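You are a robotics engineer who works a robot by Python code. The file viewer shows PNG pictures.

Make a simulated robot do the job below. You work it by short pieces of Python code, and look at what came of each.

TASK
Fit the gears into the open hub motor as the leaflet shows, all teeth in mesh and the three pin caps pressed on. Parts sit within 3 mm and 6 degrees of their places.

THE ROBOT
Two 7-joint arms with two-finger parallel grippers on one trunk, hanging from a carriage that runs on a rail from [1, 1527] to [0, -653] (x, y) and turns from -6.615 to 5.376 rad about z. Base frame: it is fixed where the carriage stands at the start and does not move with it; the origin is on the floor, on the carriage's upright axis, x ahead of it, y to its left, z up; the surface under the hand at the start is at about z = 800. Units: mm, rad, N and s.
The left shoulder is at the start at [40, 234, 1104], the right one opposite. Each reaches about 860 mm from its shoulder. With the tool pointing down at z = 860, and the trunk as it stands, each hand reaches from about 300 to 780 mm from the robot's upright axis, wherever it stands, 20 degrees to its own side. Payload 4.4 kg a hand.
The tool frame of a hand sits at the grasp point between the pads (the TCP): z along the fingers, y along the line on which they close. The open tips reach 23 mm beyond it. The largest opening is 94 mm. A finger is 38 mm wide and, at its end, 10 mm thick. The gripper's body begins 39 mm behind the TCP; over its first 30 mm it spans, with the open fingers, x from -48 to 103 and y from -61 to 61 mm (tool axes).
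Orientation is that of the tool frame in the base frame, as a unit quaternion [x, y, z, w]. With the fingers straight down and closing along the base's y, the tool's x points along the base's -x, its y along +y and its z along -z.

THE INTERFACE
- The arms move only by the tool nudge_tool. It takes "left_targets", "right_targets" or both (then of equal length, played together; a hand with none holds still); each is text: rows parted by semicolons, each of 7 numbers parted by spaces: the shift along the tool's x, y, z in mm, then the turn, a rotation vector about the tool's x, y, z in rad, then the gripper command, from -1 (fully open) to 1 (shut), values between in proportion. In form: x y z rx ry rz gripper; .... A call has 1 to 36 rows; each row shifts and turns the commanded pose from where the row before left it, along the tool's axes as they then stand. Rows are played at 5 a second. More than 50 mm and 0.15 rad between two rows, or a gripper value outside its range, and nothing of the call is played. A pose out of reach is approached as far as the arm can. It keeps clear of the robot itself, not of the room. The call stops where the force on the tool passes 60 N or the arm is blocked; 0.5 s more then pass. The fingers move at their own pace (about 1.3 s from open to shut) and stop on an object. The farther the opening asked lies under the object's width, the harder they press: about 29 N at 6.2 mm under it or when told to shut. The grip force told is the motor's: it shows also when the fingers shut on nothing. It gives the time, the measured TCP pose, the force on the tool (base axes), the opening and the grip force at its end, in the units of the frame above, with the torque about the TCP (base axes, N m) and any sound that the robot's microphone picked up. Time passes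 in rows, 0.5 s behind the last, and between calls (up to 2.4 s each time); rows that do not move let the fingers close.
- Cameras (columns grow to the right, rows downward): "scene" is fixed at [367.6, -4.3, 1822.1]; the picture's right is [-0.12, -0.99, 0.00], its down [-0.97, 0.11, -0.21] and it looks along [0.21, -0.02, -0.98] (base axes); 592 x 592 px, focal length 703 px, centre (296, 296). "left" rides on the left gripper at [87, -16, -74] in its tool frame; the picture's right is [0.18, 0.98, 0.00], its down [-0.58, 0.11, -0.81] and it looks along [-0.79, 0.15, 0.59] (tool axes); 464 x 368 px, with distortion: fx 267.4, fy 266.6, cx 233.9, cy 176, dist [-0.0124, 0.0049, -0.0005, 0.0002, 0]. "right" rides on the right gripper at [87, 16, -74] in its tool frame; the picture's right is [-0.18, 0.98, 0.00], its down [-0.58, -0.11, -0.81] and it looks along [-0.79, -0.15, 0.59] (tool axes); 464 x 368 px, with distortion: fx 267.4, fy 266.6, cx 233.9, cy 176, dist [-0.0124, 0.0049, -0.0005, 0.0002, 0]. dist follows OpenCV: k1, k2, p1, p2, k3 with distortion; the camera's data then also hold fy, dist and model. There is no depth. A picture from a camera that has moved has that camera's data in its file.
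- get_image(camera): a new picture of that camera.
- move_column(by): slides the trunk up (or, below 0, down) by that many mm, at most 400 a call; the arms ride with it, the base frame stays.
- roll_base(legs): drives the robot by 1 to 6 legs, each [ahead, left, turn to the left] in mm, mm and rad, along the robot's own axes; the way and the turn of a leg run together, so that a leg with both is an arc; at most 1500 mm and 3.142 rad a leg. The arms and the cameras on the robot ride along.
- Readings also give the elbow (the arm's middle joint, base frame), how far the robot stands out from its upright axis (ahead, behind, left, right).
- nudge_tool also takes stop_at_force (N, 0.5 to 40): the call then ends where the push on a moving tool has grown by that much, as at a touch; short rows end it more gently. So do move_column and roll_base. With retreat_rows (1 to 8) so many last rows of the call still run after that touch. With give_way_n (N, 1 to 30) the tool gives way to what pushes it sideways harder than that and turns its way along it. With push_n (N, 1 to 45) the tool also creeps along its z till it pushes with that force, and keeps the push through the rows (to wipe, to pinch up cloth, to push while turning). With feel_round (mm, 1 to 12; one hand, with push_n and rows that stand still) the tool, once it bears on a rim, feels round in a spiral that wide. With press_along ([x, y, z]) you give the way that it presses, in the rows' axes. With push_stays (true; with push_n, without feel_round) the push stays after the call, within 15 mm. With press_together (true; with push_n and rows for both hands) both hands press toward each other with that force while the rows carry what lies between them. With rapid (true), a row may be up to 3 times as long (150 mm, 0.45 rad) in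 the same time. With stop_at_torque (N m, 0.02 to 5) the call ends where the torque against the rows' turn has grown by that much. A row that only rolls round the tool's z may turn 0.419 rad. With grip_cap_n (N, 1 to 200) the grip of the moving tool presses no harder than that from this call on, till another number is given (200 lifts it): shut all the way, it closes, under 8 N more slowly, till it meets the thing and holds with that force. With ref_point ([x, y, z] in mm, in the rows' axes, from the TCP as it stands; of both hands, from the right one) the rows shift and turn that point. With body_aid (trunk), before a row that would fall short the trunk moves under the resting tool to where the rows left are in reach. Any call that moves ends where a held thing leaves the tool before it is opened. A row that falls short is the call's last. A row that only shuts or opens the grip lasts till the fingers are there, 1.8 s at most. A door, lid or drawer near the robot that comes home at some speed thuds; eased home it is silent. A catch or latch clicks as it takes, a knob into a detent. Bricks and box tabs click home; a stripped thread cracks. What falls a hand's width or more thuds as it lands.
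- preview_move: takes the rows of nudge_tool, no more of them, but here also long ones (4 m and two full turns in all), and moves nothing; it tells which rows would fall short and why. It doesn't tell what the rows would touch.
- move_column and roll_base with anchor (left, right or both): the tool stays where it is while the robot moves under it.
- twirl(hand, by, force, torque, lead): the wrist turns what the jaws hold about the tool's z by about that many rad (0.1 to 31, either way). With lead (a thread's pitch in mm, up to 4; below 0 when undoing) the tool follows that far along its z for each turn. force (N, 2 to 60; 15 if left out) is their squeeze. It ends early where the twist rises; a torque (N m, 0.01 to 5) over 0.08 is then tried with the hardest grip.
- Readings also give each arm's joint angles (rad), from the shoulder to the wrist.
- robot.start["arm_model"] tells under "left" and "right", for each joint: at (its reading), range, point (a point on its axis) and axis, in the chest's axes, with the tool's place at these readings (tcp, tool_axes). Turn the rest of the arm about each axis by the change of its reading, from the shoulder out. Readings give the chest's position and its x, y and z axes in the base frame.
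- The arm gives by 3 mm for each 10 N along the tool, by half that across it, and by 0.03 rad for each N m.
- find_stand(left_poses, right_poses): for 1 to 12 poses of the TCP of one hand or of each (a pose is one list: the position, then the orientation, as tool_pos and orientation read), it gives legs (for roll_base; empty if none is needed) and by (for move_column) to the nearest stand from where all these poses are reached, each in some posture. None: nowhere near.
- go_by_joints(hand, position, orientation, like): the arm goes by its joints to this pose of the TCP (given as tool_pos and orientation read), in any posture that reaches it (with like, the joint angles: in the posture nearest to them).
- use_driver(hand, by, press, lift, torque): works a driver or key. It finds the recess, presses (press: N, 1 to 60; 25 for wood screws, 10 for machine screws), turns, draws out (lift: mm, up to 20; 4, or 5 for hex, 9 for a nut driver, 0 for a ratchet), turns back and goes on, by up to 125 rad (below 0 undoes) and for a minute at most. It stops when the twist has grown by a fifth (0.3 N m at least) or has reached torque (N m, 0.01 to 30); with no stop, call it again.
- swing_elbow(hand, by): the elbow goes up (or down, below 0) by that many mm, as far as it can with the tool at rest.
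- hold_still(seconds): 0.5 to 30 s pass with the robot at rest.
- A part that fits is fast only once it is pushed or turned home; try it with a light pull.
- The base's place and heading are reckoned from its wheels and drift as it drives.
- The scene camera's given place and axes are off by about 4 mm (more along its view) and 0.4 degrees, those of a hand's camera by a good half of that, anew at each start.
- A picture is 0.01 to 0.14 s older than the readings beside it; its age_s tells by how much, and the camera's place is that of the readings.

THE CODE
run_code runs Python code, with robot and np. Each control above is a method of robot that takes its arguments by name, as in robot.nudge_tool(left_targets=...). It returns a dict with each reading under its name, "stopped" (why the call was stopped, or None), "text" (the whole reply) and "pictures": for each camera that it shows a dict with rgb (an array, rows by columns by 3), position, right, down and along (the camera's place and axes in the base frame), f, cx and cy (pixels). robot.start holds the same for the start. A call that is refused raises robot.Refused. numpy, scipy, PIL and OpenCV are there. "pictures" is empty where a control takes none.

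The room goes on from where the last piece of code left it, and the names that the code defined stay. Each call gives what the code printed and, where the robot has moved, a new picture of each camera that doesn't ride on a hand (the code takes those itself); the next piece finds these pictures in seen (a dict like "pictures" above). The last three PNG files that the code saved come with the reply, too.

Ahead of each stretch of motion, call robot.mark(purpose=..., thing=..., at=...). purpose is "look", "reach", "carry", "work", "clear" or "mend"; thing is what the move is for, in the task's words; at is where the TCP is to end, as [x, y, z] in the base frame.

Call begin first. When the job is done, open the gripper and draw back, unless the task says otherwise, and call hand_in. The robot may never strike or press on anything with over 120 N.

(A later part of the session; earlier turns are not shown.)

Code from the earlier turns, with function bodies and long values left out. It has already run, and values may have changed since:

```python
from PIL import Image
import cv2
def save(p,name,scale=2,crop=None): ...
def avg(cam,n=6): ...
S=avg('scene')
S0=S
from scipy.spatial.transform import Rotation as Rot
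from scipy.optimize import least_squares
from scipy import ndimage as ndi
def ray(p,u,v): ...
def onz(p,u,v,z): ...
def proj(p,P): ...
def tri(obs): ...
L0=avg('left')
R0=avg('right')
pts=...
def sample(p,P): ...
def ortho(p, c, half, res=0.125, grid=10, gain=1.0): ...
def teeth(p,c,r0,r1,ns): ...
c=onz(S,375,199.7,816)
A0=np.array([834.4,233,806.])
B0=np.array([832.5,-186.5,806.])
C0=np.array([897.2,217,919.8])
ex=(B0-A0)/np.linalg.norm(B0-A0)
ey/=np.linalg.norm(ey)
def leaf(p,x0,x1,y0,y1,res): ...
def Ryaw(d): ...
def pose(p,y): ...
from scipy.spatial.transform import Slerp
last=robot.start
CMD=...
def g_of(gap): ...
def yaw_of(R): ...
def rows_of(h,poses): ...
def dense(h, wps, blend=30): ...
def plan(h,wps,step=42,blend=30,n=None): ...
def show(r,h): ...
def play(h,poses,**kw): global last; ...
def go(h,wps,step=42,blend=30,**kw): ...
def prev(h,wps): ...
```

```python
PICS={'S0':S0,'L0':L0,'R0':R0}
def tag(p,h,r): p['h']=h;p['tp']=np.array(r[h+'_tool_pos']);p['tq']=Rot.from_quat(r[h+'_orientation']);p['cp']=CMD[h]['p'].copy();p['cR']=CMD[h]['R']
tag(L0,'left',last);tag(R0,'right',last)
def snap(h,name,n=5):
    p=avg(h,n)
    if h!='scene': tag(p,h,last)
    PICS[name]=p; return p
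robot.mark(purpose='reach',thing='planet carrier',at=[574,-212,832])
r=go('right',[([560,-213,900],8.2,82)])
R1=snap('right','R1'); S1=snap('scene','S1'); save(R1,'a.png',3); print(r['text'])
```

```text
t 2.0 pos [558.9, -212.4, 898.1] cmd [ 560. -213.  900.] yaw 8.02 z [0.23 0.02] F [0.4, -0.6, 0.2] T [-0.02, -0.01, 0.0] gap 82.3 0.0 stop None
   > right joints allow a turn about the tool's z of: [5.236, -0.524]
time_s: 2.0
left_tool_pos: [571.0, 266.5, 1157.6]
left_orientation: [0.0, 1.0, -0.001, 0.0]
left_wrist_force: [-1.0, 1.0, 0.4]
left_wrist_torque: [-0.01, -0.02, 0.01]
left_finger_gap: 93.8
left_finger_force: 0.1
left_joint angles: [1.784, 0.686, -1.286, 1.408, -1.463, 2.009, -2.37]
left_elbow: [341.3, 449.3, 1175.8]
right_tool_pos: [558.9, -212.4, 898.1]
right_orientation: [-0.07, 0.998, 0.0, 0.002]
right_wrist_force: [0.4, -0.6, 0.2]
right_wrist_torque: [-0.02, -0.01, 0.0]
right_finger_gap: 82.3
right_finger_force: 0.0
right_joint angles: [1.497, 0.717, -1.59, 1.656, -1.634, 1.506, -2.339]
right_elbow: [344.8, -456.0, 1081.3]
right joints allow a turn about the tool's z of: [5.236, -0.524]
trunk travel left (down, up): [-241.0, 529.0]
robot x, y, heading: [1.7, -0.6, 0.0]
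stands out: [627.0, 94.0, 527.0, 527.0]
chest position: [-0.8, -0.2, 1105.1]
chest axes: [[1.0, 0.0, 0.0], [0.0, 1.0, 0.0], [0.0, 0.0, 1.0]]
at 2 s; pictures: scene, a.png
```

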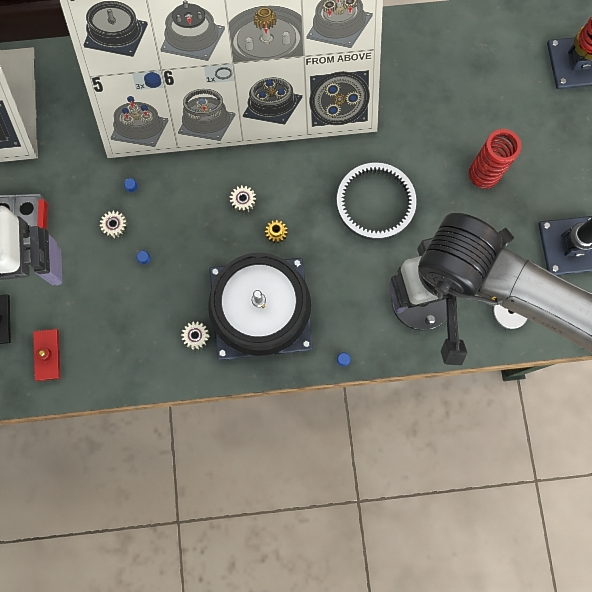

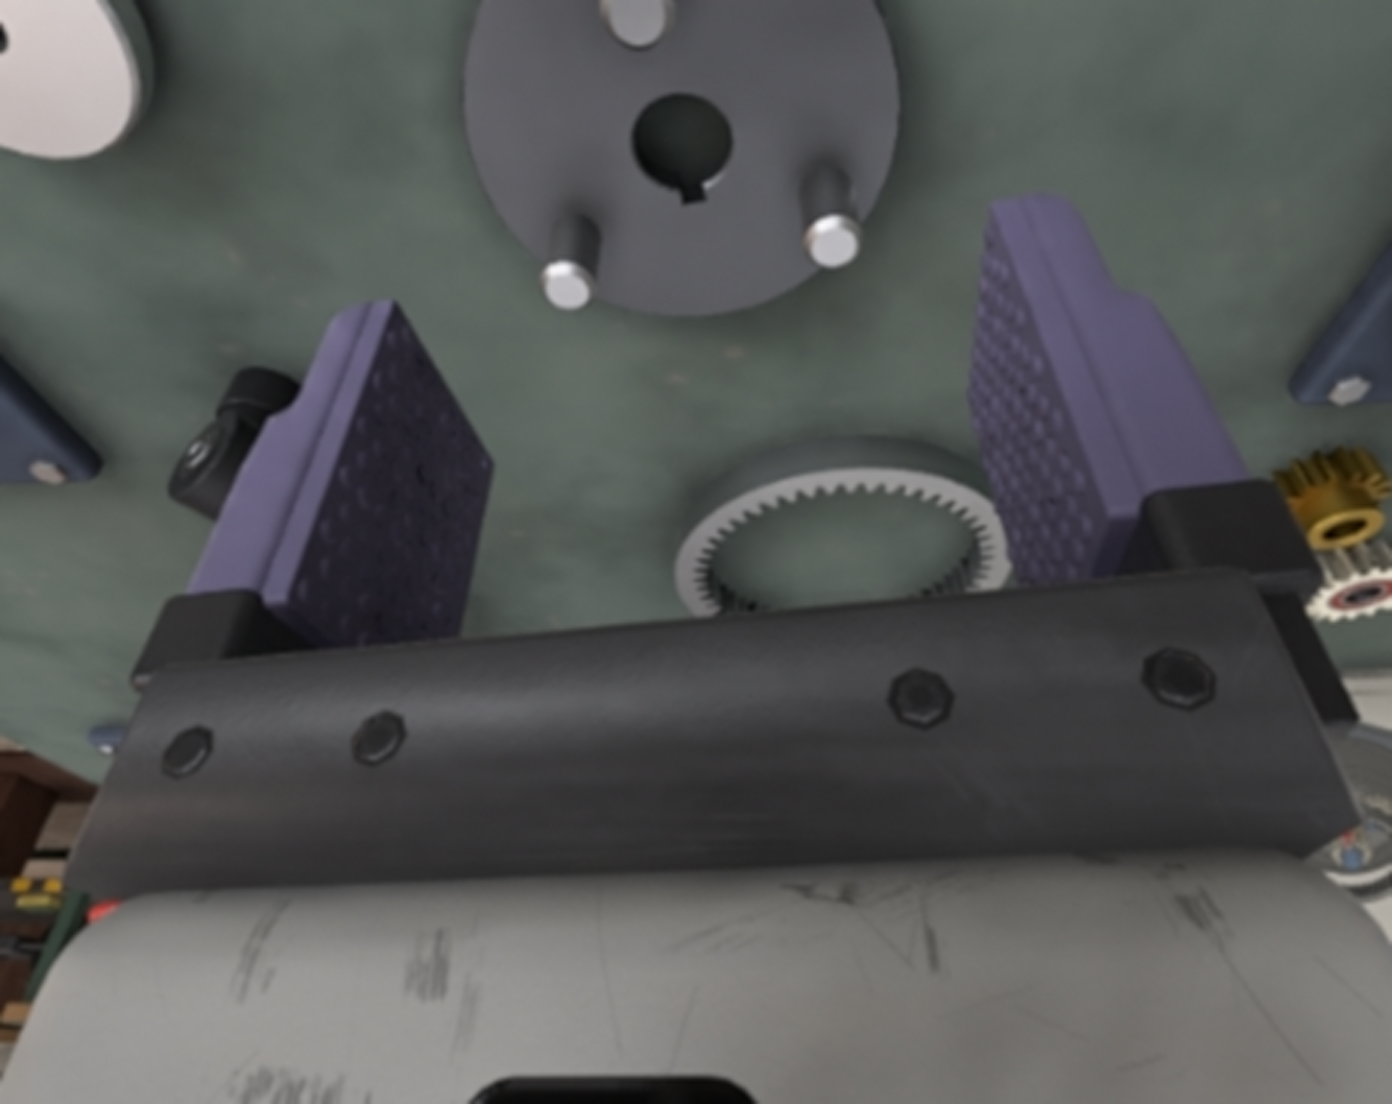

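```python
def circ(c,r,th): return np.stack([c[0]+r*np.cos(th),c[1]+r*np.sin(th),np.full_like(th,c[2])],-1)
def edges(p,c,r,arcs=((0,360),),w=3,sign=0,ch=(.33,.33,.33),thr=4,dth=6):
    th=np.radians(np.concatenate([np.arange(a,b,dth) for a,b in arcs]).astype(float))
    uv=proj(p,circ(c,r,th)); t=proj(p,circ(c,r,th+1e-3))-uv; n=np.stack([t[:,1],-t[:,0]],-1); n/=np.linalg.norm(n,axis=1)[:,None]
    n*=np.sign(((proj(p,circ(c,r+.1,th))-uv)*n).sum(1))[:,None]
    g=p['f32']@np.array(ch); s=np.arange(-w-1,w+1.01,.1); H,W=g.shape
    Q=uv[:,None]+s[None,:,None]*n[:,None]
    pr=ndi.map_coordinates(g,[Q[...,1],Q[...,0]],order=3,mode='nearest'); d=ndi.gaussian_filter1d(pr,4,axis=1,order=1)*10
    d=np.abs(d) if sign==0 else d*sign
    d[:,:10]=0;d[:,-10:]=0; i=d.argmax(1); k=np.arange(len(i)); E=Q[k,i]
    ok=(d[k,i]>thr)&(i>10)&(i<len(s)-11)&(E[:,0]>2)&(E[:,0]<W-3)&(E[:,1]>2)&(E[:,1]<H-3)
    return E[ok]
def rays(p,E):
    E=np.asarray(E,float).reshape(-1,2)
    if 'dist' in p:
        K=np.array([[p['f'],0,p['cx']],[0,p['fy'],p['cy']],[0,0,1]]); xy=cv2.undistortPoints(E[:,None],K,np.array(p['dist'],float))[:,0]
    else: xy=(E-[p['cx'],p['cy']])/p['f']
    return p['along']+xy[:,:1]*p['right']+xy[:,1:]*p['down']
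def onzs(p,E,z):
    d=rays(p,E); return p['position']+d*((z-p['position'][2])/d[:,2])[:,None]
def fitc(p,c,r,fixr=False,it=3,**kw):
    c=np.array(c,float)
    for k in range(it):
        E=edges(p,c,r,**kw); X=onzs(p,E,c[2])[:,:2]
        f=lambda a:np.linalg.norm(X-a[:2],axis=1)-(r if fixr else a[2])
        o=least_squares(f,[c[0],c[1],r],loss='cauchy',f_scale=.25); c[:2]=o.x[:2]; r=r if fixr else o.x[2]
        kw['w']=max(1.5,kw.get('w',3)*.6)
    return c,r,E,np.median(np.abs(o.fun))
def overlay(p,name,Es=(),circs=(),scale=3,crop=None,gain=1):
    crop=crop or (0,0,p['rgb'].shape[1],p['rgb'].shape[0])
    a=np.clip(cv2.resize(np.ascontiguousarray(p['f32'][crop[1]:crop[3],crop[0]:crop[2]]),None,fx=scale,fy=scale,interpolation=cv2.INTER_CUBIC)*gain,0,255).astype(np.uint8)
    T=lambda q:tuple(int(round(x)) for x in (np.array(q)-crop[:2]+.5)*scale-.5)
    for E in Es:
        for q in E: cv2.circle(a,T(q),1,(255,0,0),-1)
    for c,r in circs:
        for q in proj(p,circ(c,r,np.radians(np.arange(0,360,6.)))): cv2.circle(a,T(q),1,(0,255,0),-1)
    Image.fromarray(a).save(name)
for k,uv in dict(pinA=(277.3,80.5),pinB=(188.5,95.5),pinC=(212,5)).items(): print(k,tri([(S0,*pts[k]),(R1,*uv)]),onz(R1,*uv,830))
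for z in (800,806,812):
    a=fitc(R1,onz(R1,227,47,z),44*(973-z)/167,w=8,ch=(0,-1,1),sign=-1,thr=1); b=fitc(R1,onz(R1,227,47,z),10.5,sign=1)
    s=fitc(S0,onz(S0,422,299.5,z),44,ch=(0,-1,1),sign=-1,thr=1); s2=fitc(S0,onz(S0,422,299.5,z),10.5,sign=1)
    print(z,'R',a[0],a[1],b[0],b[1],'S',s[0],s[1],s2[0],s2[1])
for z in (816,820,824):
    s=fitc(S1,onz(S1,376,199.7,z),59,sign=-1); a0=fitc(R0,s[0],59,sign=-1); a1=fitc(R1,s[0],59,sign=-1,arcs=((110,290),),w=4)
    print(z,s[0],s[1],a0[0],a0[1],a1[0],a1[1],teeth(S1,s[0],49.5,52,range(48,55)))
overlay(R1,'a.png',[a[2],b[2],a1[2]]); save(R1,'b.png',12,(404,90,464,215))
```

```text
pinA (array([ 571.01, -184.97,  824.05]), [array([ 0.61, -0.6 ]), array([ 1.64, -1.32])]) [ 567.83 -186.83  830.  ]
pinB (array([ 577.21, -240.94,  828.27]), [array([ 1.34, -0.24]), array([ 3.03, -0.57])]) [ 576.25 -242.56  830.  ]
pinC (array([ 526.14, -220.68,  823.13]), [array([ 1.09, -0.84]), array([ 3.2 , -2.67])]) [ 524.64 -221.79  830.  ]
800 R [ 562.29 -217.49  800.  ] 47.06174186549478 [ 561.85 -217.53  800.  ] 10.878027160836655 S [ 558.83 -214.77  800.  ] 45.599099598911636 [ 559.28 -214.98  800.  ] 10.624536564700618
806 R [ 559.07 -217.21  806.  ] 45.43179123055168 [ 558.66 -217.24  806.  ] 10.499207217298785 S [ 557.72 -213.53  806.  ] 45.335896732211765 [ 558.15 -213.74  806.  ] 10.563595650342187
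812 R [ 555.87 -216.9   812.  ] 43.79019756632818 [ 555.47 -216.94  812.  ] 10.120098986786719 S [ 556.58 -212.29  812.  ] 45.07212213621237 [ 557.03 -212.5   812.  ] 10.498647876156406
816 [ 716.59 -166.87  816.  ] 60.02500014906582 [ 717.25 -170.41  816.  ] 60.19569205230472 [ 714.95 -170.01  816.  ] 59.76693410847374 [(51, np.float64(53.7), np.float64(-1.86)), (52, np.float64(4.5), np.float64(-2.37)), (53, np.float64(2.4), np.float64(0.16))]
820 [ 715.21 -166.23  820.  ] 59.78154705289622 [ 715.2  -170.51  820.  ] 59.58330925862033 [ 708.67 -171.02  820.  ] 58.22558369814543 [(51, np.float64(53.0), np.float64(-1.86)), (52, np.float64(4.2), np.float64(-2.35)), (53, np.float64(2.5), np.float64(0.12))]
824 [ 713.83 -165.58  824.  ] 59.54450967205364 [ 713.15 -170.63  824.  ] 58.968615054297565 [ 705.24 -170.16  824.  ] 57.737554426010206 [(51, np.float64(51.7), np.float64(-1.86)), (52, np.float64(3.8), np.float64(-2.38)), (53, np.float64(2.6), np.float64(0.1))]
at 2 s; pictures: a.png, b.png
```

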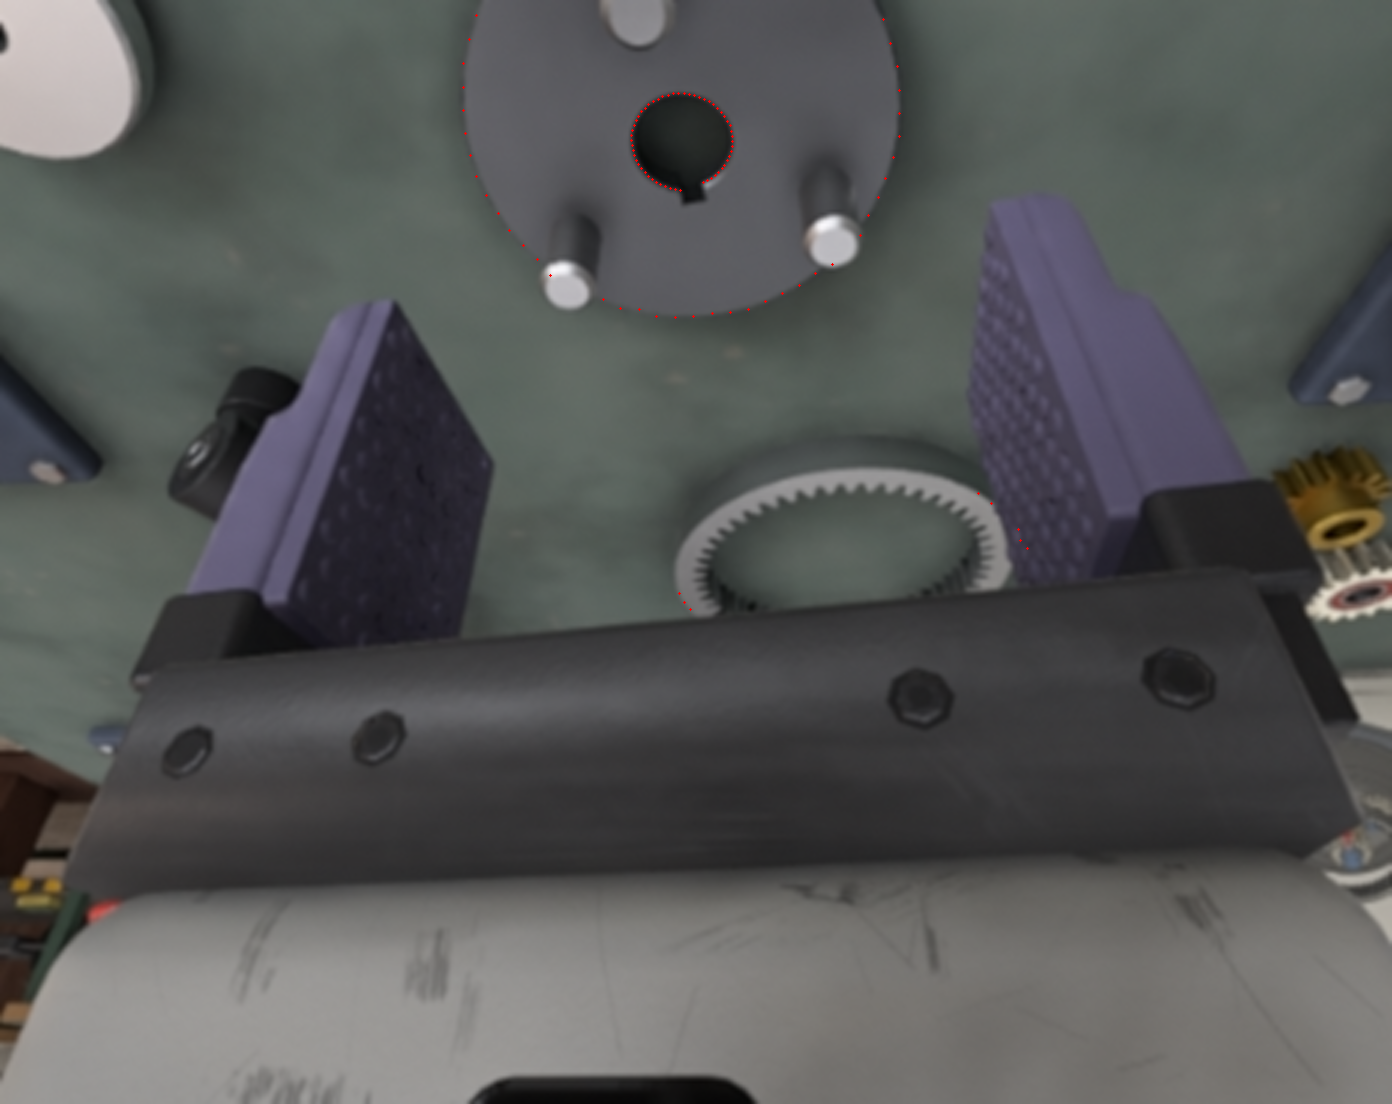

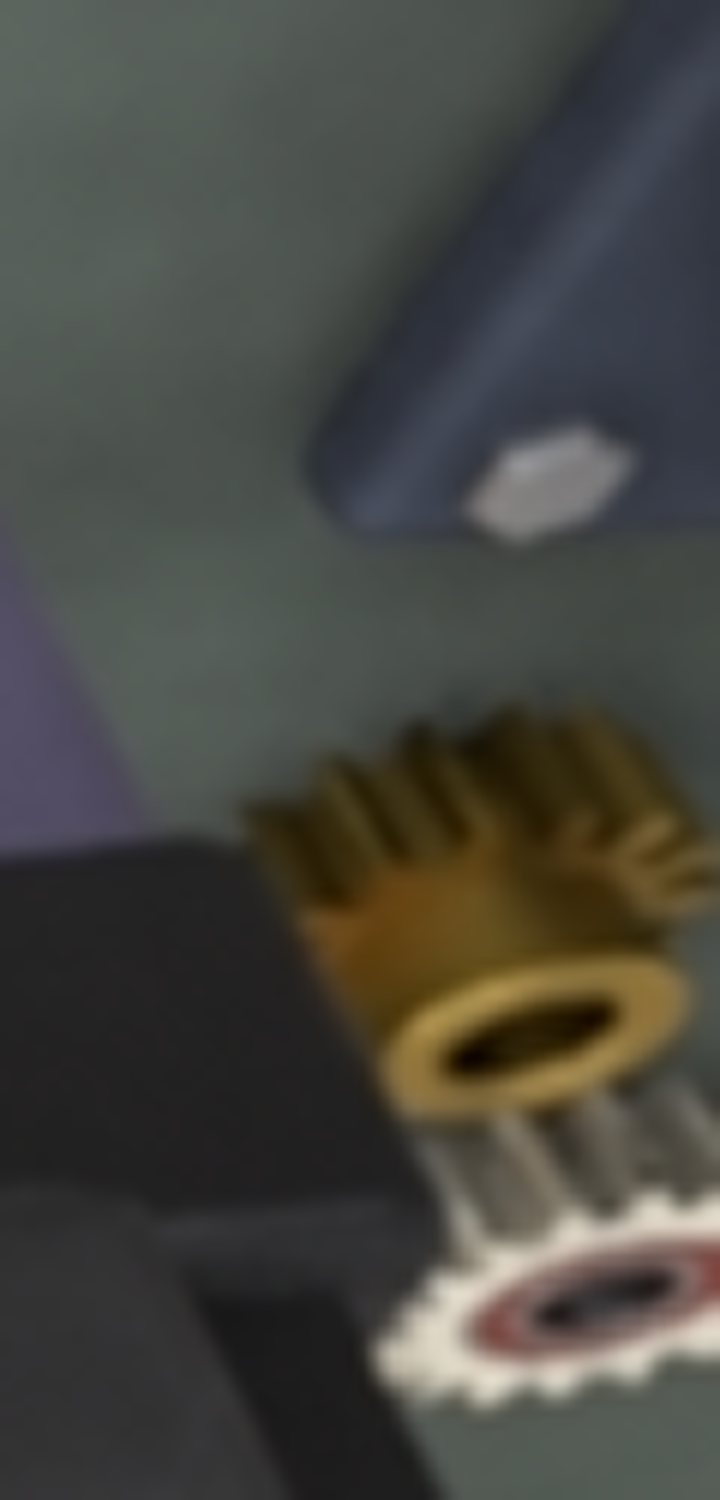

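```python
def intool(p):
    q=dict(p); Ri=p['tq'].inv()
    q['position']=Ri.apply(p['position']-p['tp'])
    for k in('right','down','along'): q[k]=Ri.apply(p[k])
    return q
for n in('R0','R1','L0'):
    q=intool(PICS[n]); print(n,q['position'],q['right']*100,q['down']*100,q['along']*100)
def ony(q,u,v,y):
    d=ray(q,u,v); return q['position']+d*(y-q['position'][1])/d[1]
q=intool(R1)
f3=lambda u,v,s=3:((u+.5)/s-.5,(v+.5)/s-.5)
for uv,y in (((991,205),41.15),((394,301),-41.15),((968,395),41.15),((494,463),-41.15),((1110,515),41.15),((283,602),-41.15)): print(ony(q,*f3(*uv),y))
overlay(R1,'a.png',scale=7,crop=(50,90,180,225),gain=1.8);overlay(R1,'b.png',scale=7,crop=(305,55,435,200),gain=1.8)
```

```text
R0 [ 86.8  15.1 -74. ] [-18.55  98.26   0.09] [-58.12 -10.9  -80.64] [-79.24 -15.02  59.13]
R1 [ 87.06  15.73 -74.45] [-18.35  98.3   -0.08] [-58.23 -10.93 -80.57] [-79.2  -14.73  59.24]
L0 [ 87.5  -15.85 -75.07] [18.62 98.25 -0.17] [-58.14  10.88 -80.63] [-79.2   15.12  59.15]
[24.16 41.15 18.54]
[ 23.34 -41.15  20.04]
[-10.61  41.15  19.6 ]
[-13.38 -41.15  20.64]
[ 24.38  41.15 -31.06]
[ 23.79 -41.15 -30.62]
at 2 s; pictures: a.png, b.png
```

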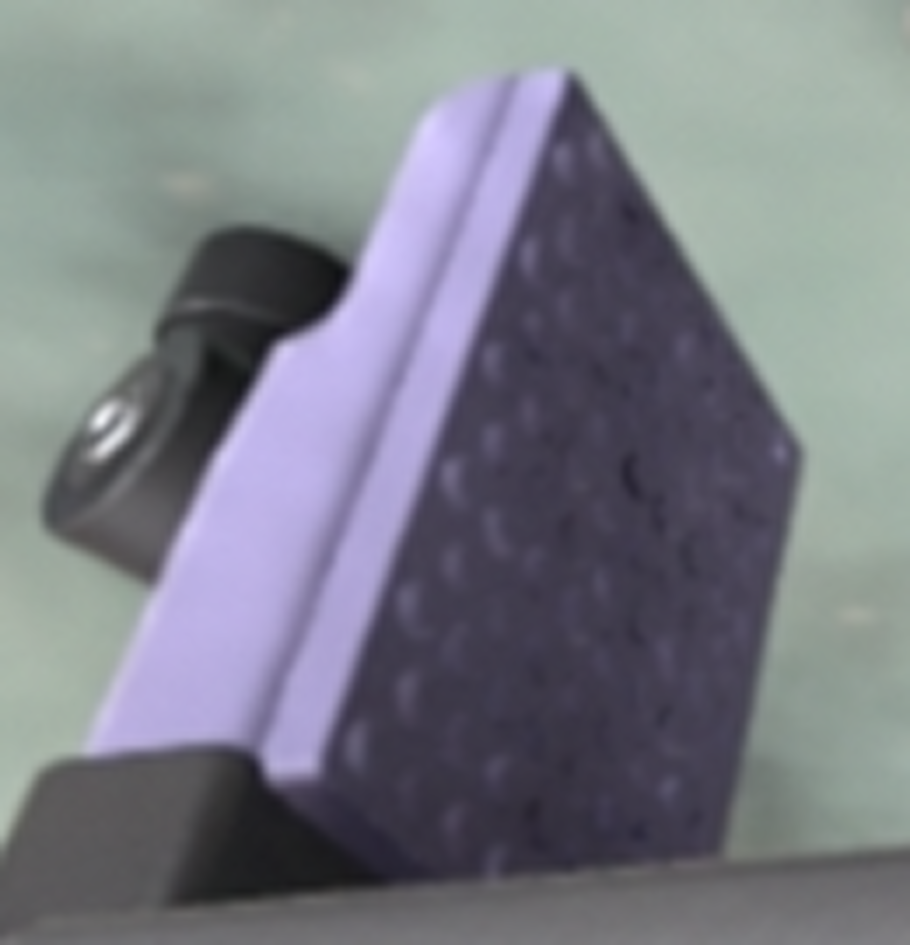

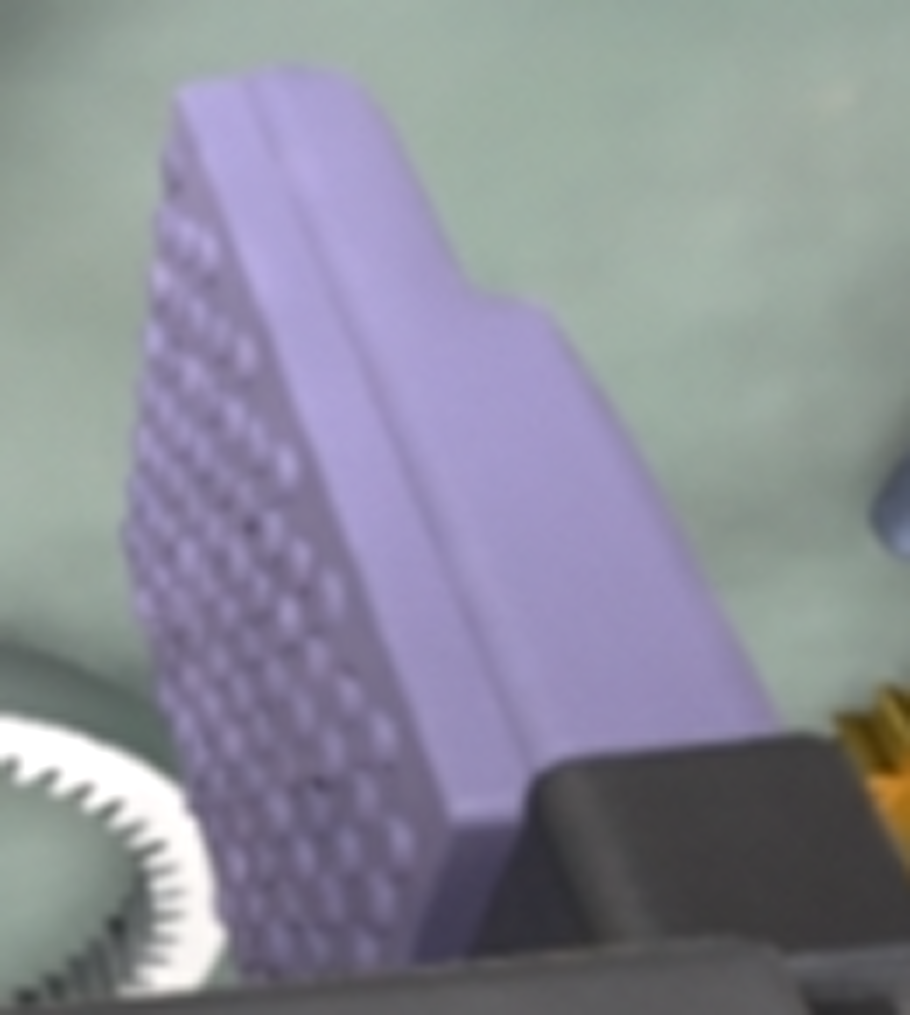

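```python
r=go('right',[([572,-215.5,865],8.6,None),([572,-215.5,836],8.6,None)],step=25)
R2=snap('right','R2'); save(R2,'a.png',2)
def grip(h,gap,**kw): return play(h,[(CMD[h]['p'],CMD[h]['R'],g_of(gap))],**kw)
b=fitc(R2,[558.6,-217.2,806],10.5,sign=1,w=8); print(b[0],b[1],b[3])
```

```text
t 3.4 pos [570.8, -215.2, 835.7] cmd [ 572.  -215.5  836. ] yaw 8.38 z [0.22 0.13] F [-0.4, 0.1, -0.2] T [-0.06, 0.02, 0.02] gap 82.3 0.0 stop None
   > right joints allow a turn about the tool's z of: [5.411, -0.524]
[ 560.17 -217.43  806.  ] 10.728069158583493 0.08361480710101965
at 3 s; pictures: scene, a.png
```

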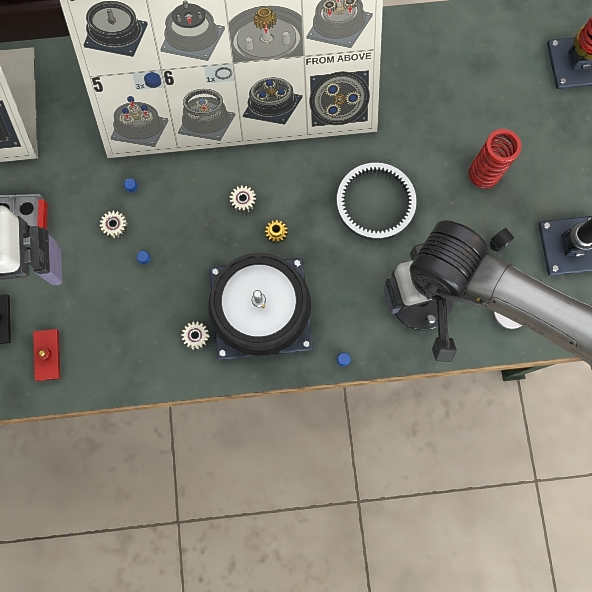

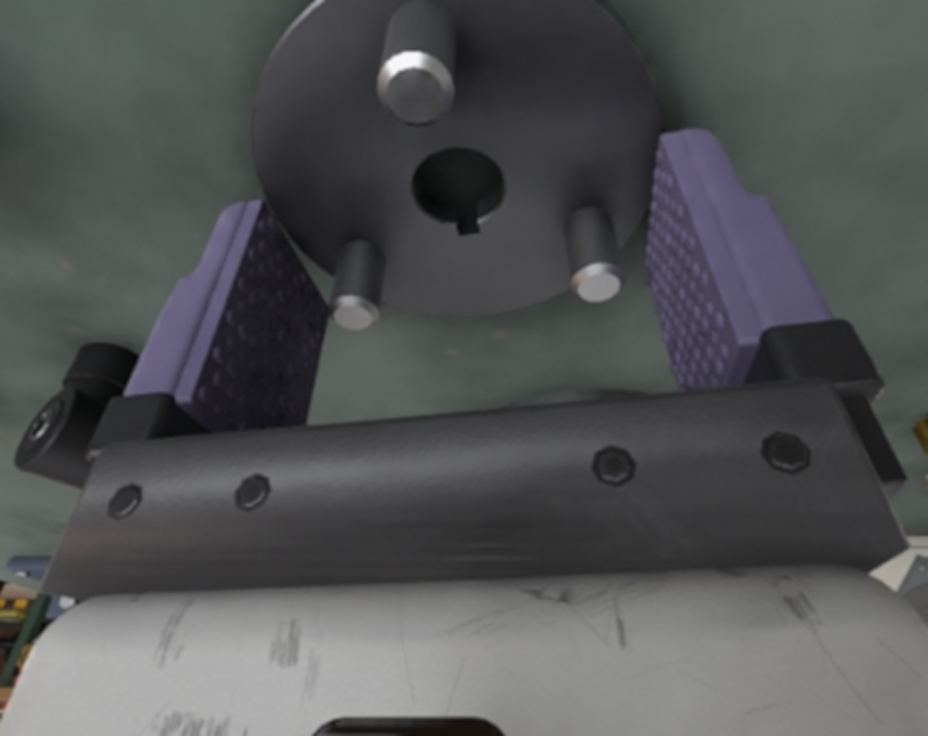

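```python
r=grip('right',55)
R3=snap('right','R3'); overlay(R3,'a.png',scale=5,crop=(100,0,380,200),gain=1.6)
for p in(R1,R2,R3):
  for z in (806,808,810):
    b=fitc(p,onz(p,*proj(p,[557.5,-217.2,809]),z),10.5,sign=1,w=5); print(b[0],b[1],b[3])
```

```text
t 4.2 pos [570.7, -215.6, 835.7] cmd [ 572.  -215.5  836. ] yaw 8.38 z [0.22 0.13] F [0.1, 0.0, 0.8] T [-0.02, -0.01, -0.01] gap 68.5 28.7 stop None
   > left_mean force: [-0.06, 0.31, -0.1]
   > right_mean force: [0.0, -0.22, 0.2]
   > right joints allow a turn about the tool's z of: [5.411, -0.524]
[ 558.67 -217.23  806.  ] 10.5046079230621 0.07921057872783077
[ 557.59 -217.14  808.  ] 10.374061057232046 0.07531434597944475
[ 556.53 -217.04  810.  ] 10.2475342301601 0.0806371067269902
[ 560.18 -217.43  806.  ] 10.729804444451105 0.09153332724763175
[ 558.69 -217.33  808.  ] 10.529286194579978 0.09150374005311335
[ 557.19 -217.23  810.  ] 10.32156468113437 0.09289689074386054
[ 560.22 -217.32  806.  ] 10.769925444190857 0.10000195110392873
[ 558.72 -217.24  808.  ] 10.563404085797524 0.09913130571093998
[ 557.23 -217.14  810.  ] 10.3537490483412 0.08862652247669889
at 4 s; pictures: scene, a.png
```

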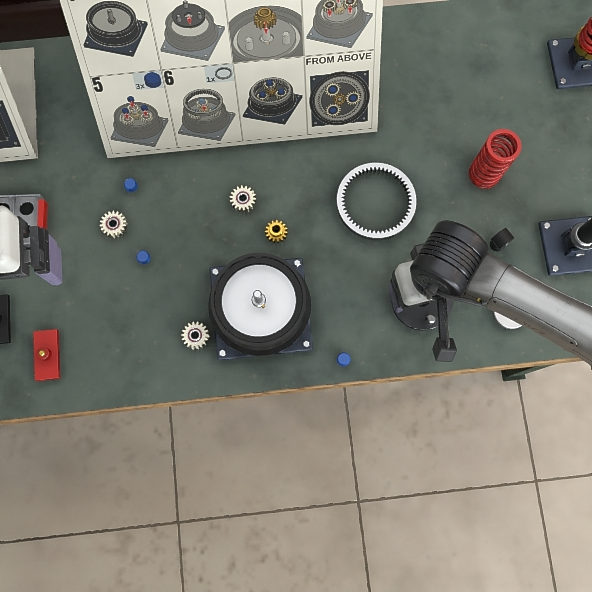

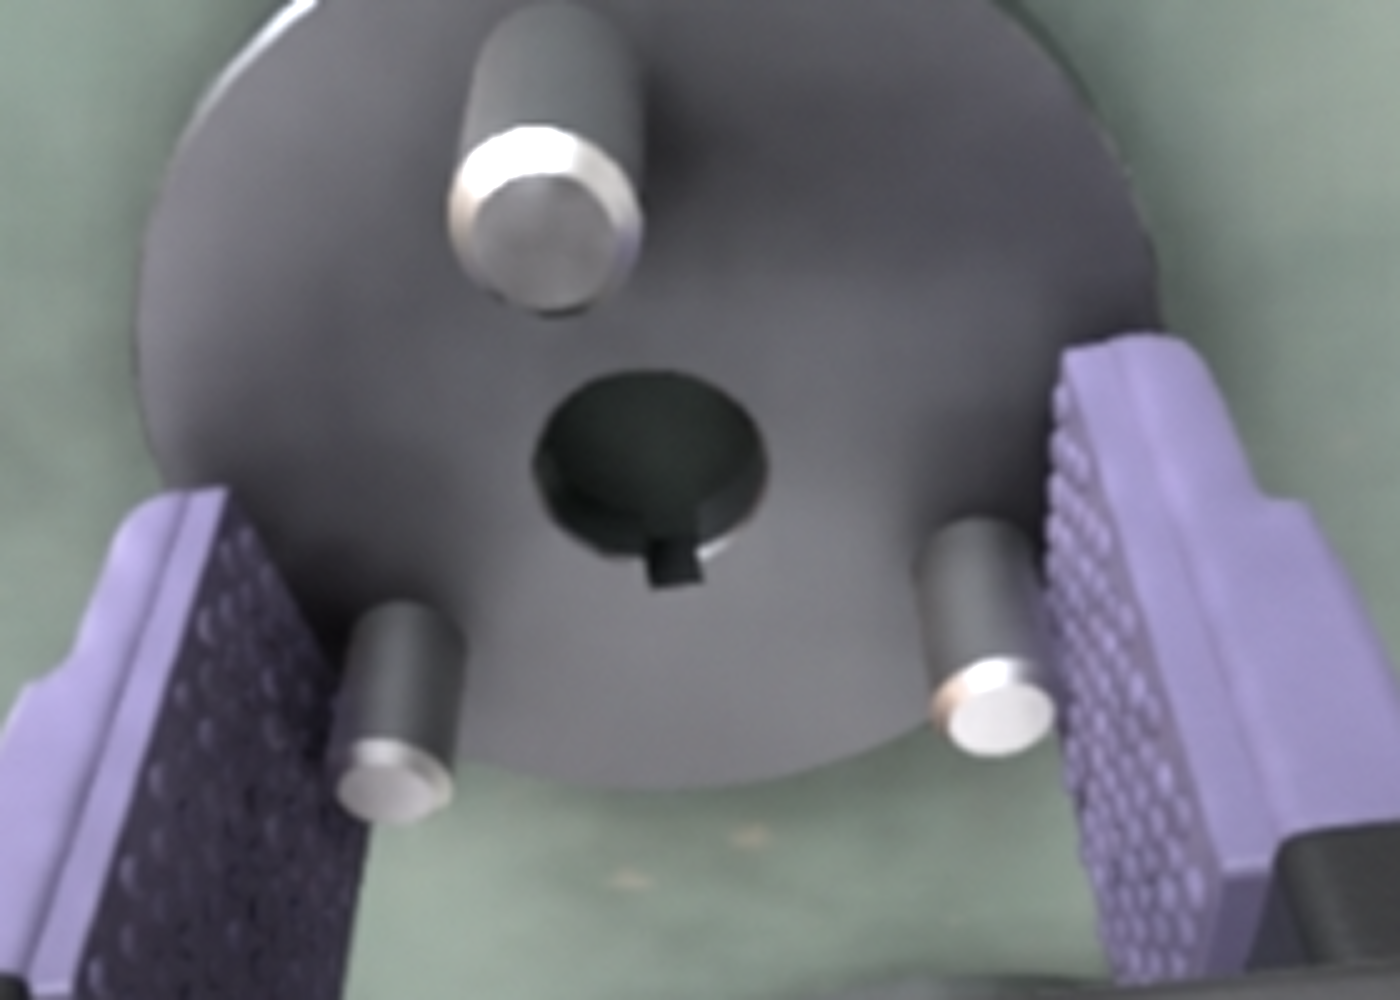

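```python
def mount(h):
    qs=[intool(p) for p in PICS.values() if p.get('h')==h]
    return {k:np.mean([q[k] for q in qs],0) for k in('position','right','down','along')}
def virt(h,pos,yaw):
    m=mount(h);R=yaw if isinstance(yaw,Rot) else Ryaw(yaw);q=dict(R0 if h=='right' else L0)
    q['position']=np.array(pos)+R.apply(m['position'])
    for k in('right','down','along'): q[k]=R.apply(m[k])
    return q
print(mount('right'))
for pos,yaw in (([575,-60,950],-140),([575,-50,950],-150),([590,-50,950],-150),([590,-70,950],-150),([565,-70,950],-150),([595,-60,940],-150)):
    print(pos,yaw,proj(virt('right',pos,yaw),[[574,21,901],[574,21,865],[565,16,865]]).round().tolist())
```

```text
{'position': array([ 86.9 ,  15.68, -74.65]), 'right': array([-0.18,  0.98,  0.  ]), 'down': array([-0.58, -0.11, -0.81]), 'along': array([-0.79, -0.15,  0.59])}
[575, -60, 950] -140 [[68.0, 11.0], [95.0, -20.0], [102.0, 2.0]]
[575, -50, 950] -150 [[93.0, 48.0], [114.0, 14.0], [123.0, 33.0]]
[590, -50, 950] -150 [[95.0, 75.0], [114.0, 40.0], [122.0, 56.0]]
[590, -70, 950] -150 [[52.0, 63.0], [77.0, 28.0], [88.0, 45.0]]
[565, -70, 950] -150 [[41.0, 11.0], [72.0, -20.0], [84.0, 2.0]]
[595, -60, 940] -150 [[68.0, 89.0], [91.0, 51.0], [101.0, 67.0]]
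at 4 s; pictures: none, as the robot has not moved
```

```python
robot.mark(purpose='carry',thing='planet carrier',at=[563,15,897])
r=go('right',[([572,-215.5,875],8.6,None),([583,-150,945],-70,None),([590,-55,952],-150.2,None)],step=40,blend=60)
R4=snap('right','R4'); S4=snap('scene','S4'); overlay(R4,'a.png',scale=4,crop=(0,0,400,240),gain=1.3)
```

```text
t 5.5 pos [571.4, -201.8, 892.2] cmd [590. -55. 952.] yaw -8.49 z [0.01 0.11] F [0.7, 0.4, 0.1] T [0.0, 0.0, 0.0] gap 54.8 0.0 stop stopped in row 5 (right hand): the held thing left the tool; the commanded pose is now the measured one
   > right joints allow a turn about the tool's z of: [5.061, -0.873]
   > stopped in row 5 (right hand): the held thing left the tool; the commanded pose is now the measured one
at 5 s; pictures: scene, a.png
```

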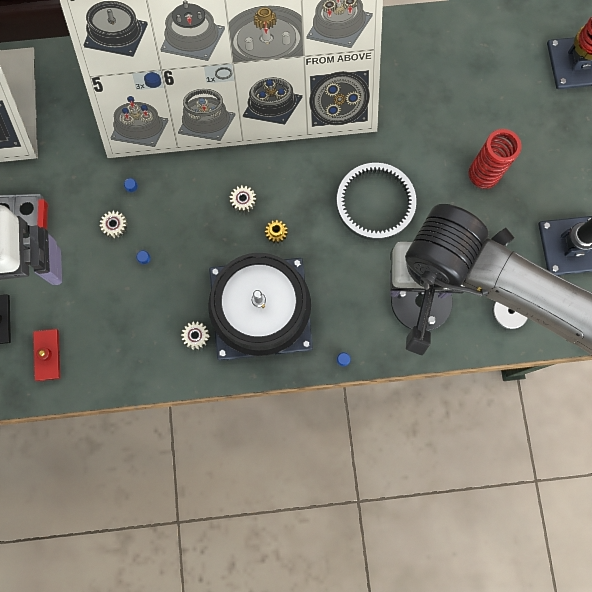

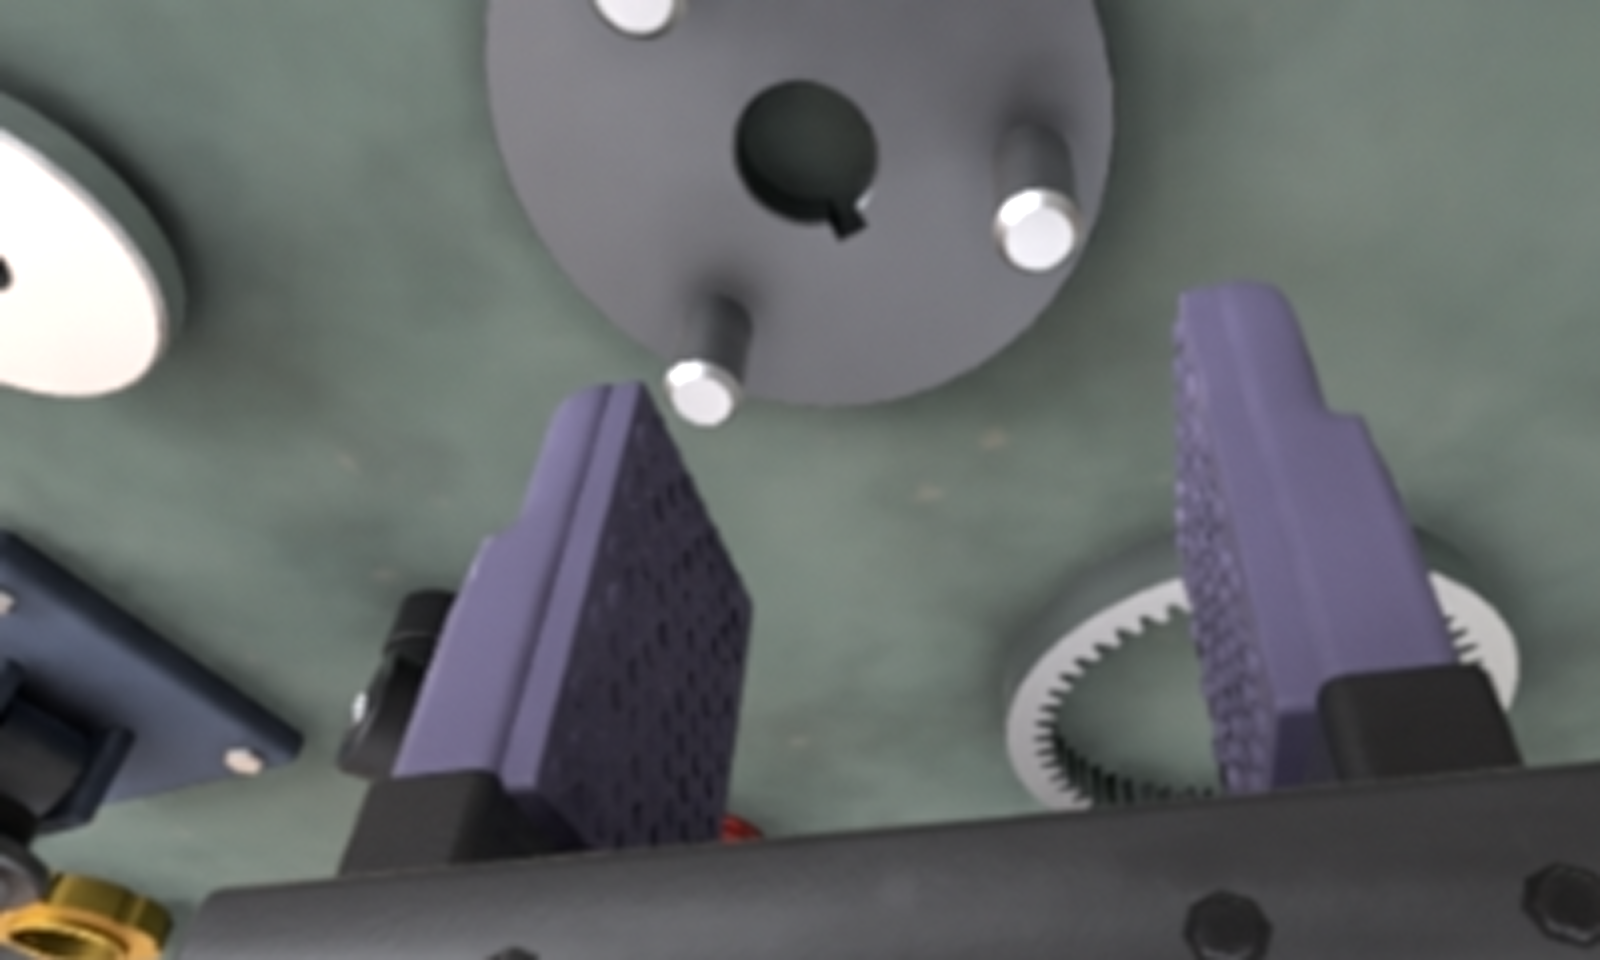

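```python
CMD['right']['R']=Rot.from_quat(last['right_orientation'])
print(last['text'])
b=fitc(R4,onz(R4,201,37.5,807),10.5,sign=1,w=5); print(b[0],b[1],b[3])
A=onz(R4,*f3(1037,237,4),829);B=onz(R4,*f3(701,399,4),829);print(A,B,np.degrees(np.arctan2(*(A-B)[[1,0]]))-90)
print(onz(R1,277.3,80.5,829),onz(R1,188.5,95.5,829))
save(np.hstack([S0['rgb'][260:340,380:465],S4['rgb'][260:340,380:465]]),'a.png',8)
q=intool(R3)
for uv,y in (((1065,350),35.5),((226,488),-35.5)): print(ony(q,100+f3(*uv,5)[0],f3(*uv,5)[1],y))
for z in (4,6,8):
    P=[onz(q,100+f3(*uv,5)[0],f3(*uv,5)[1],z) for uv in((1000,717),(393,790),(546,242))]; c=np.mean(P,0); print(z,c,[np.linalg.norm(x-c) for x in P])
```

```text
time_s: 5.5
left_tool_pos: [571.3, 266.7, 1157.7]
left_orientation: [0.0, 1.0, -0.001, 0.0]
left_wrist_force: [-0.2, -0.5, -0.1]
left_wrist_torque: [0.0, 0.0, 0.01]
left_finger_gap: 93.8
left_finger_force: 0.1
left_joint angles: [1.784, 0.686, -1.286, 1.408, -1.463, 2.009, -2.37]
left_elbow: [338.6, 451.5, 1178.0]
right_tool_pos: [571.4, -201.8, 892.2]
right_orientation: [0.074, 0.997, 0.001, 0.0]
right_wrist_force: [0.7, 0.4, 0.1]
right_wrist_torque: [0.0, 0.0, 0.0]
right_finger_gap: 54.8
right_finger_force: 0.0
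right_joint angles: [1.475, 0.668, -1.573, 1.592, -1.646, 1.51, -2.068]
right_elbow: [353.0, -442.8, 1077.6]
right joints allow a turn about the tool's z of: [5.061, -0.873]
trunk travel left (down, up): [-242.0, 528.0]
robot x, y, heading: [1.7, -0.6, 0.0]
stands out: [627.0, 94.0, 528.0, 512.0]
chest position: [-0.5, 0.0, 1105.0]
chest axes: [[1.0, 0.0, 0.0002], [0.0, 1.0, 0.0001], [-0.0002, -0.0001, 1.0]]
stopped in row 5 (right hand): the held thing left the tool; the commanded pose is now the measured one
[ 557.37 -215.72  807.  ] 10.5225538723034 0.0626398634931764
[ 568.38 -184.69  829.  ] [ 577.11 -240.9   829.  ] 8.827386235183823
[ 568.52 -186.68  829.  ] [ 577.   -242.79  829.  ]
[22.28 35.5  21.19]
[ 21.91 -35.5   21.21]
4 [15.26  0.99  4.  ] [np.float64(31.5785564909101), np.float64(31.33565131587598), np.float64(31.569545427019058)]
6 [13.45  0.61  6.  ] [np.float64(32.377683541998735), np.float64(32.128631407831925), np.float64(32.368444444096184)]
8 [11.64  0.23  8.  ] [np.float64(33.17681059308737), np.float64(32.92161149978786), np.float64(33.16734346117331)]
at 5 s; pictures: a.png
```

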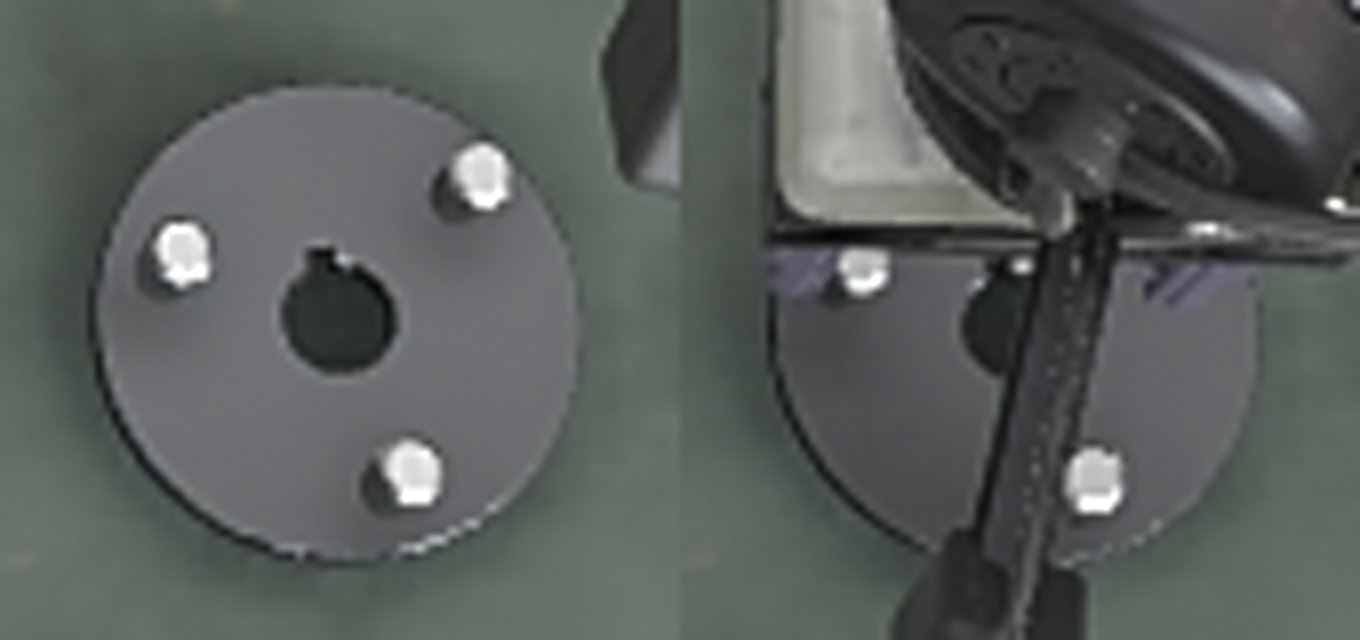

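```python
def play(h,poses,**kw):
    global last
    for i in range(0,len(poses),36):
        ch=poses[i:i+36]
        r=robot.nudge_tool(**{h+'_targets':rows_of(h,ch)},**kw); last=r
        CMD[h]=dict(p=np.array(ch[-1][0],float),R=ch[-1][1],g=ch[-1][2])
        show(r,h)
        if r['stopped'] or 'push_n' in kw or 'give_way_n' in kw:
            CMD[h]['p']=np.array(r[h+'_tool_pos'],float)
            if r['stopped']:
                CMD[h]['R']=Rot.from_quat(r[h+'_orientation']); break
    return r
for p in (S0,S4):
    s=fitc(p,[557.5,-213.5,806],45.3,fixr=True,ch=(0,-1,1),sign=-1,thr=1,arcs=((110,260),)); print(s[0],s[3])
robot.mark(purpose='mend',thing='planet carrier',at=[573,-214,831])
r=go('right',[([573,-214,870],8.7,82),([573,-214,835],8.7,82)],step=30)
r=go('right',[([573,-214,828],8.7,82)],step=1,stop_at_force=2)
R5=snap('right','R5'); overlay(R5,'a.png',scale=4,crop=(60,0,420,220),gain=1.6)
print(last['text'][-400:])
```

```text
[ 557.57 -213.35  806.  ] 0.24543367915169512
[ 556.3  -212.16  806.  ] 0.40924093819538143
t 7.2 pos [574.8, -213.8, 834.3] cmd [ 573. -214.  835.] yaw 8.95 z [-0.12  0.11] F [0.7, 0.3, -0.5] T [0.02, 0.01, -0.03] gap 82.2 0.1 stop None
   > right joints allow a turn about the tool's z of: [5.411, -0.524]
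t 9.0 pos [573.5, -211.7, 830.8] cmd [ 573. -214.  828.] yaw 8.95 z [-0.12  0.11] F [-0.7, 0.0, 0.3] T [-0.02, 0.04, -0.02] gap 82.2 0.0 stop stopped in row 7 (right hand): the force on the tool changed by as much as was asked; the commanded pose now lies on the row's line, as far along as the tool got
   > right joints allow a turn about the tool's z of: [5.411, -0.524]
   > stopped in row 7 (right hand): the force on the tool changed by as much as was asked; the commanded pose now lies on the row's line, as far along as the tool got
.411, -0.524]
trunk travel left (down, up): [-242.0, 528.0]
robot x, y, heading: [1.7, -0.6, 0.0]
stands out: [628.0, 94.0, 528.0, 515.0]
chest position: [-0.7, -0.1, 1105.0]
chest axes: [[1.0, 0.0, 0.0], [0.0, 1.0, 0.0], [0.0, 0.0, 1.0]]
stopped in row 7 (right hand): the force on the tool changed by as much as was asked; the commanded pose now lies on the row's line, as far along as the tool got
at 9 s; pictures: scene, a.png
```

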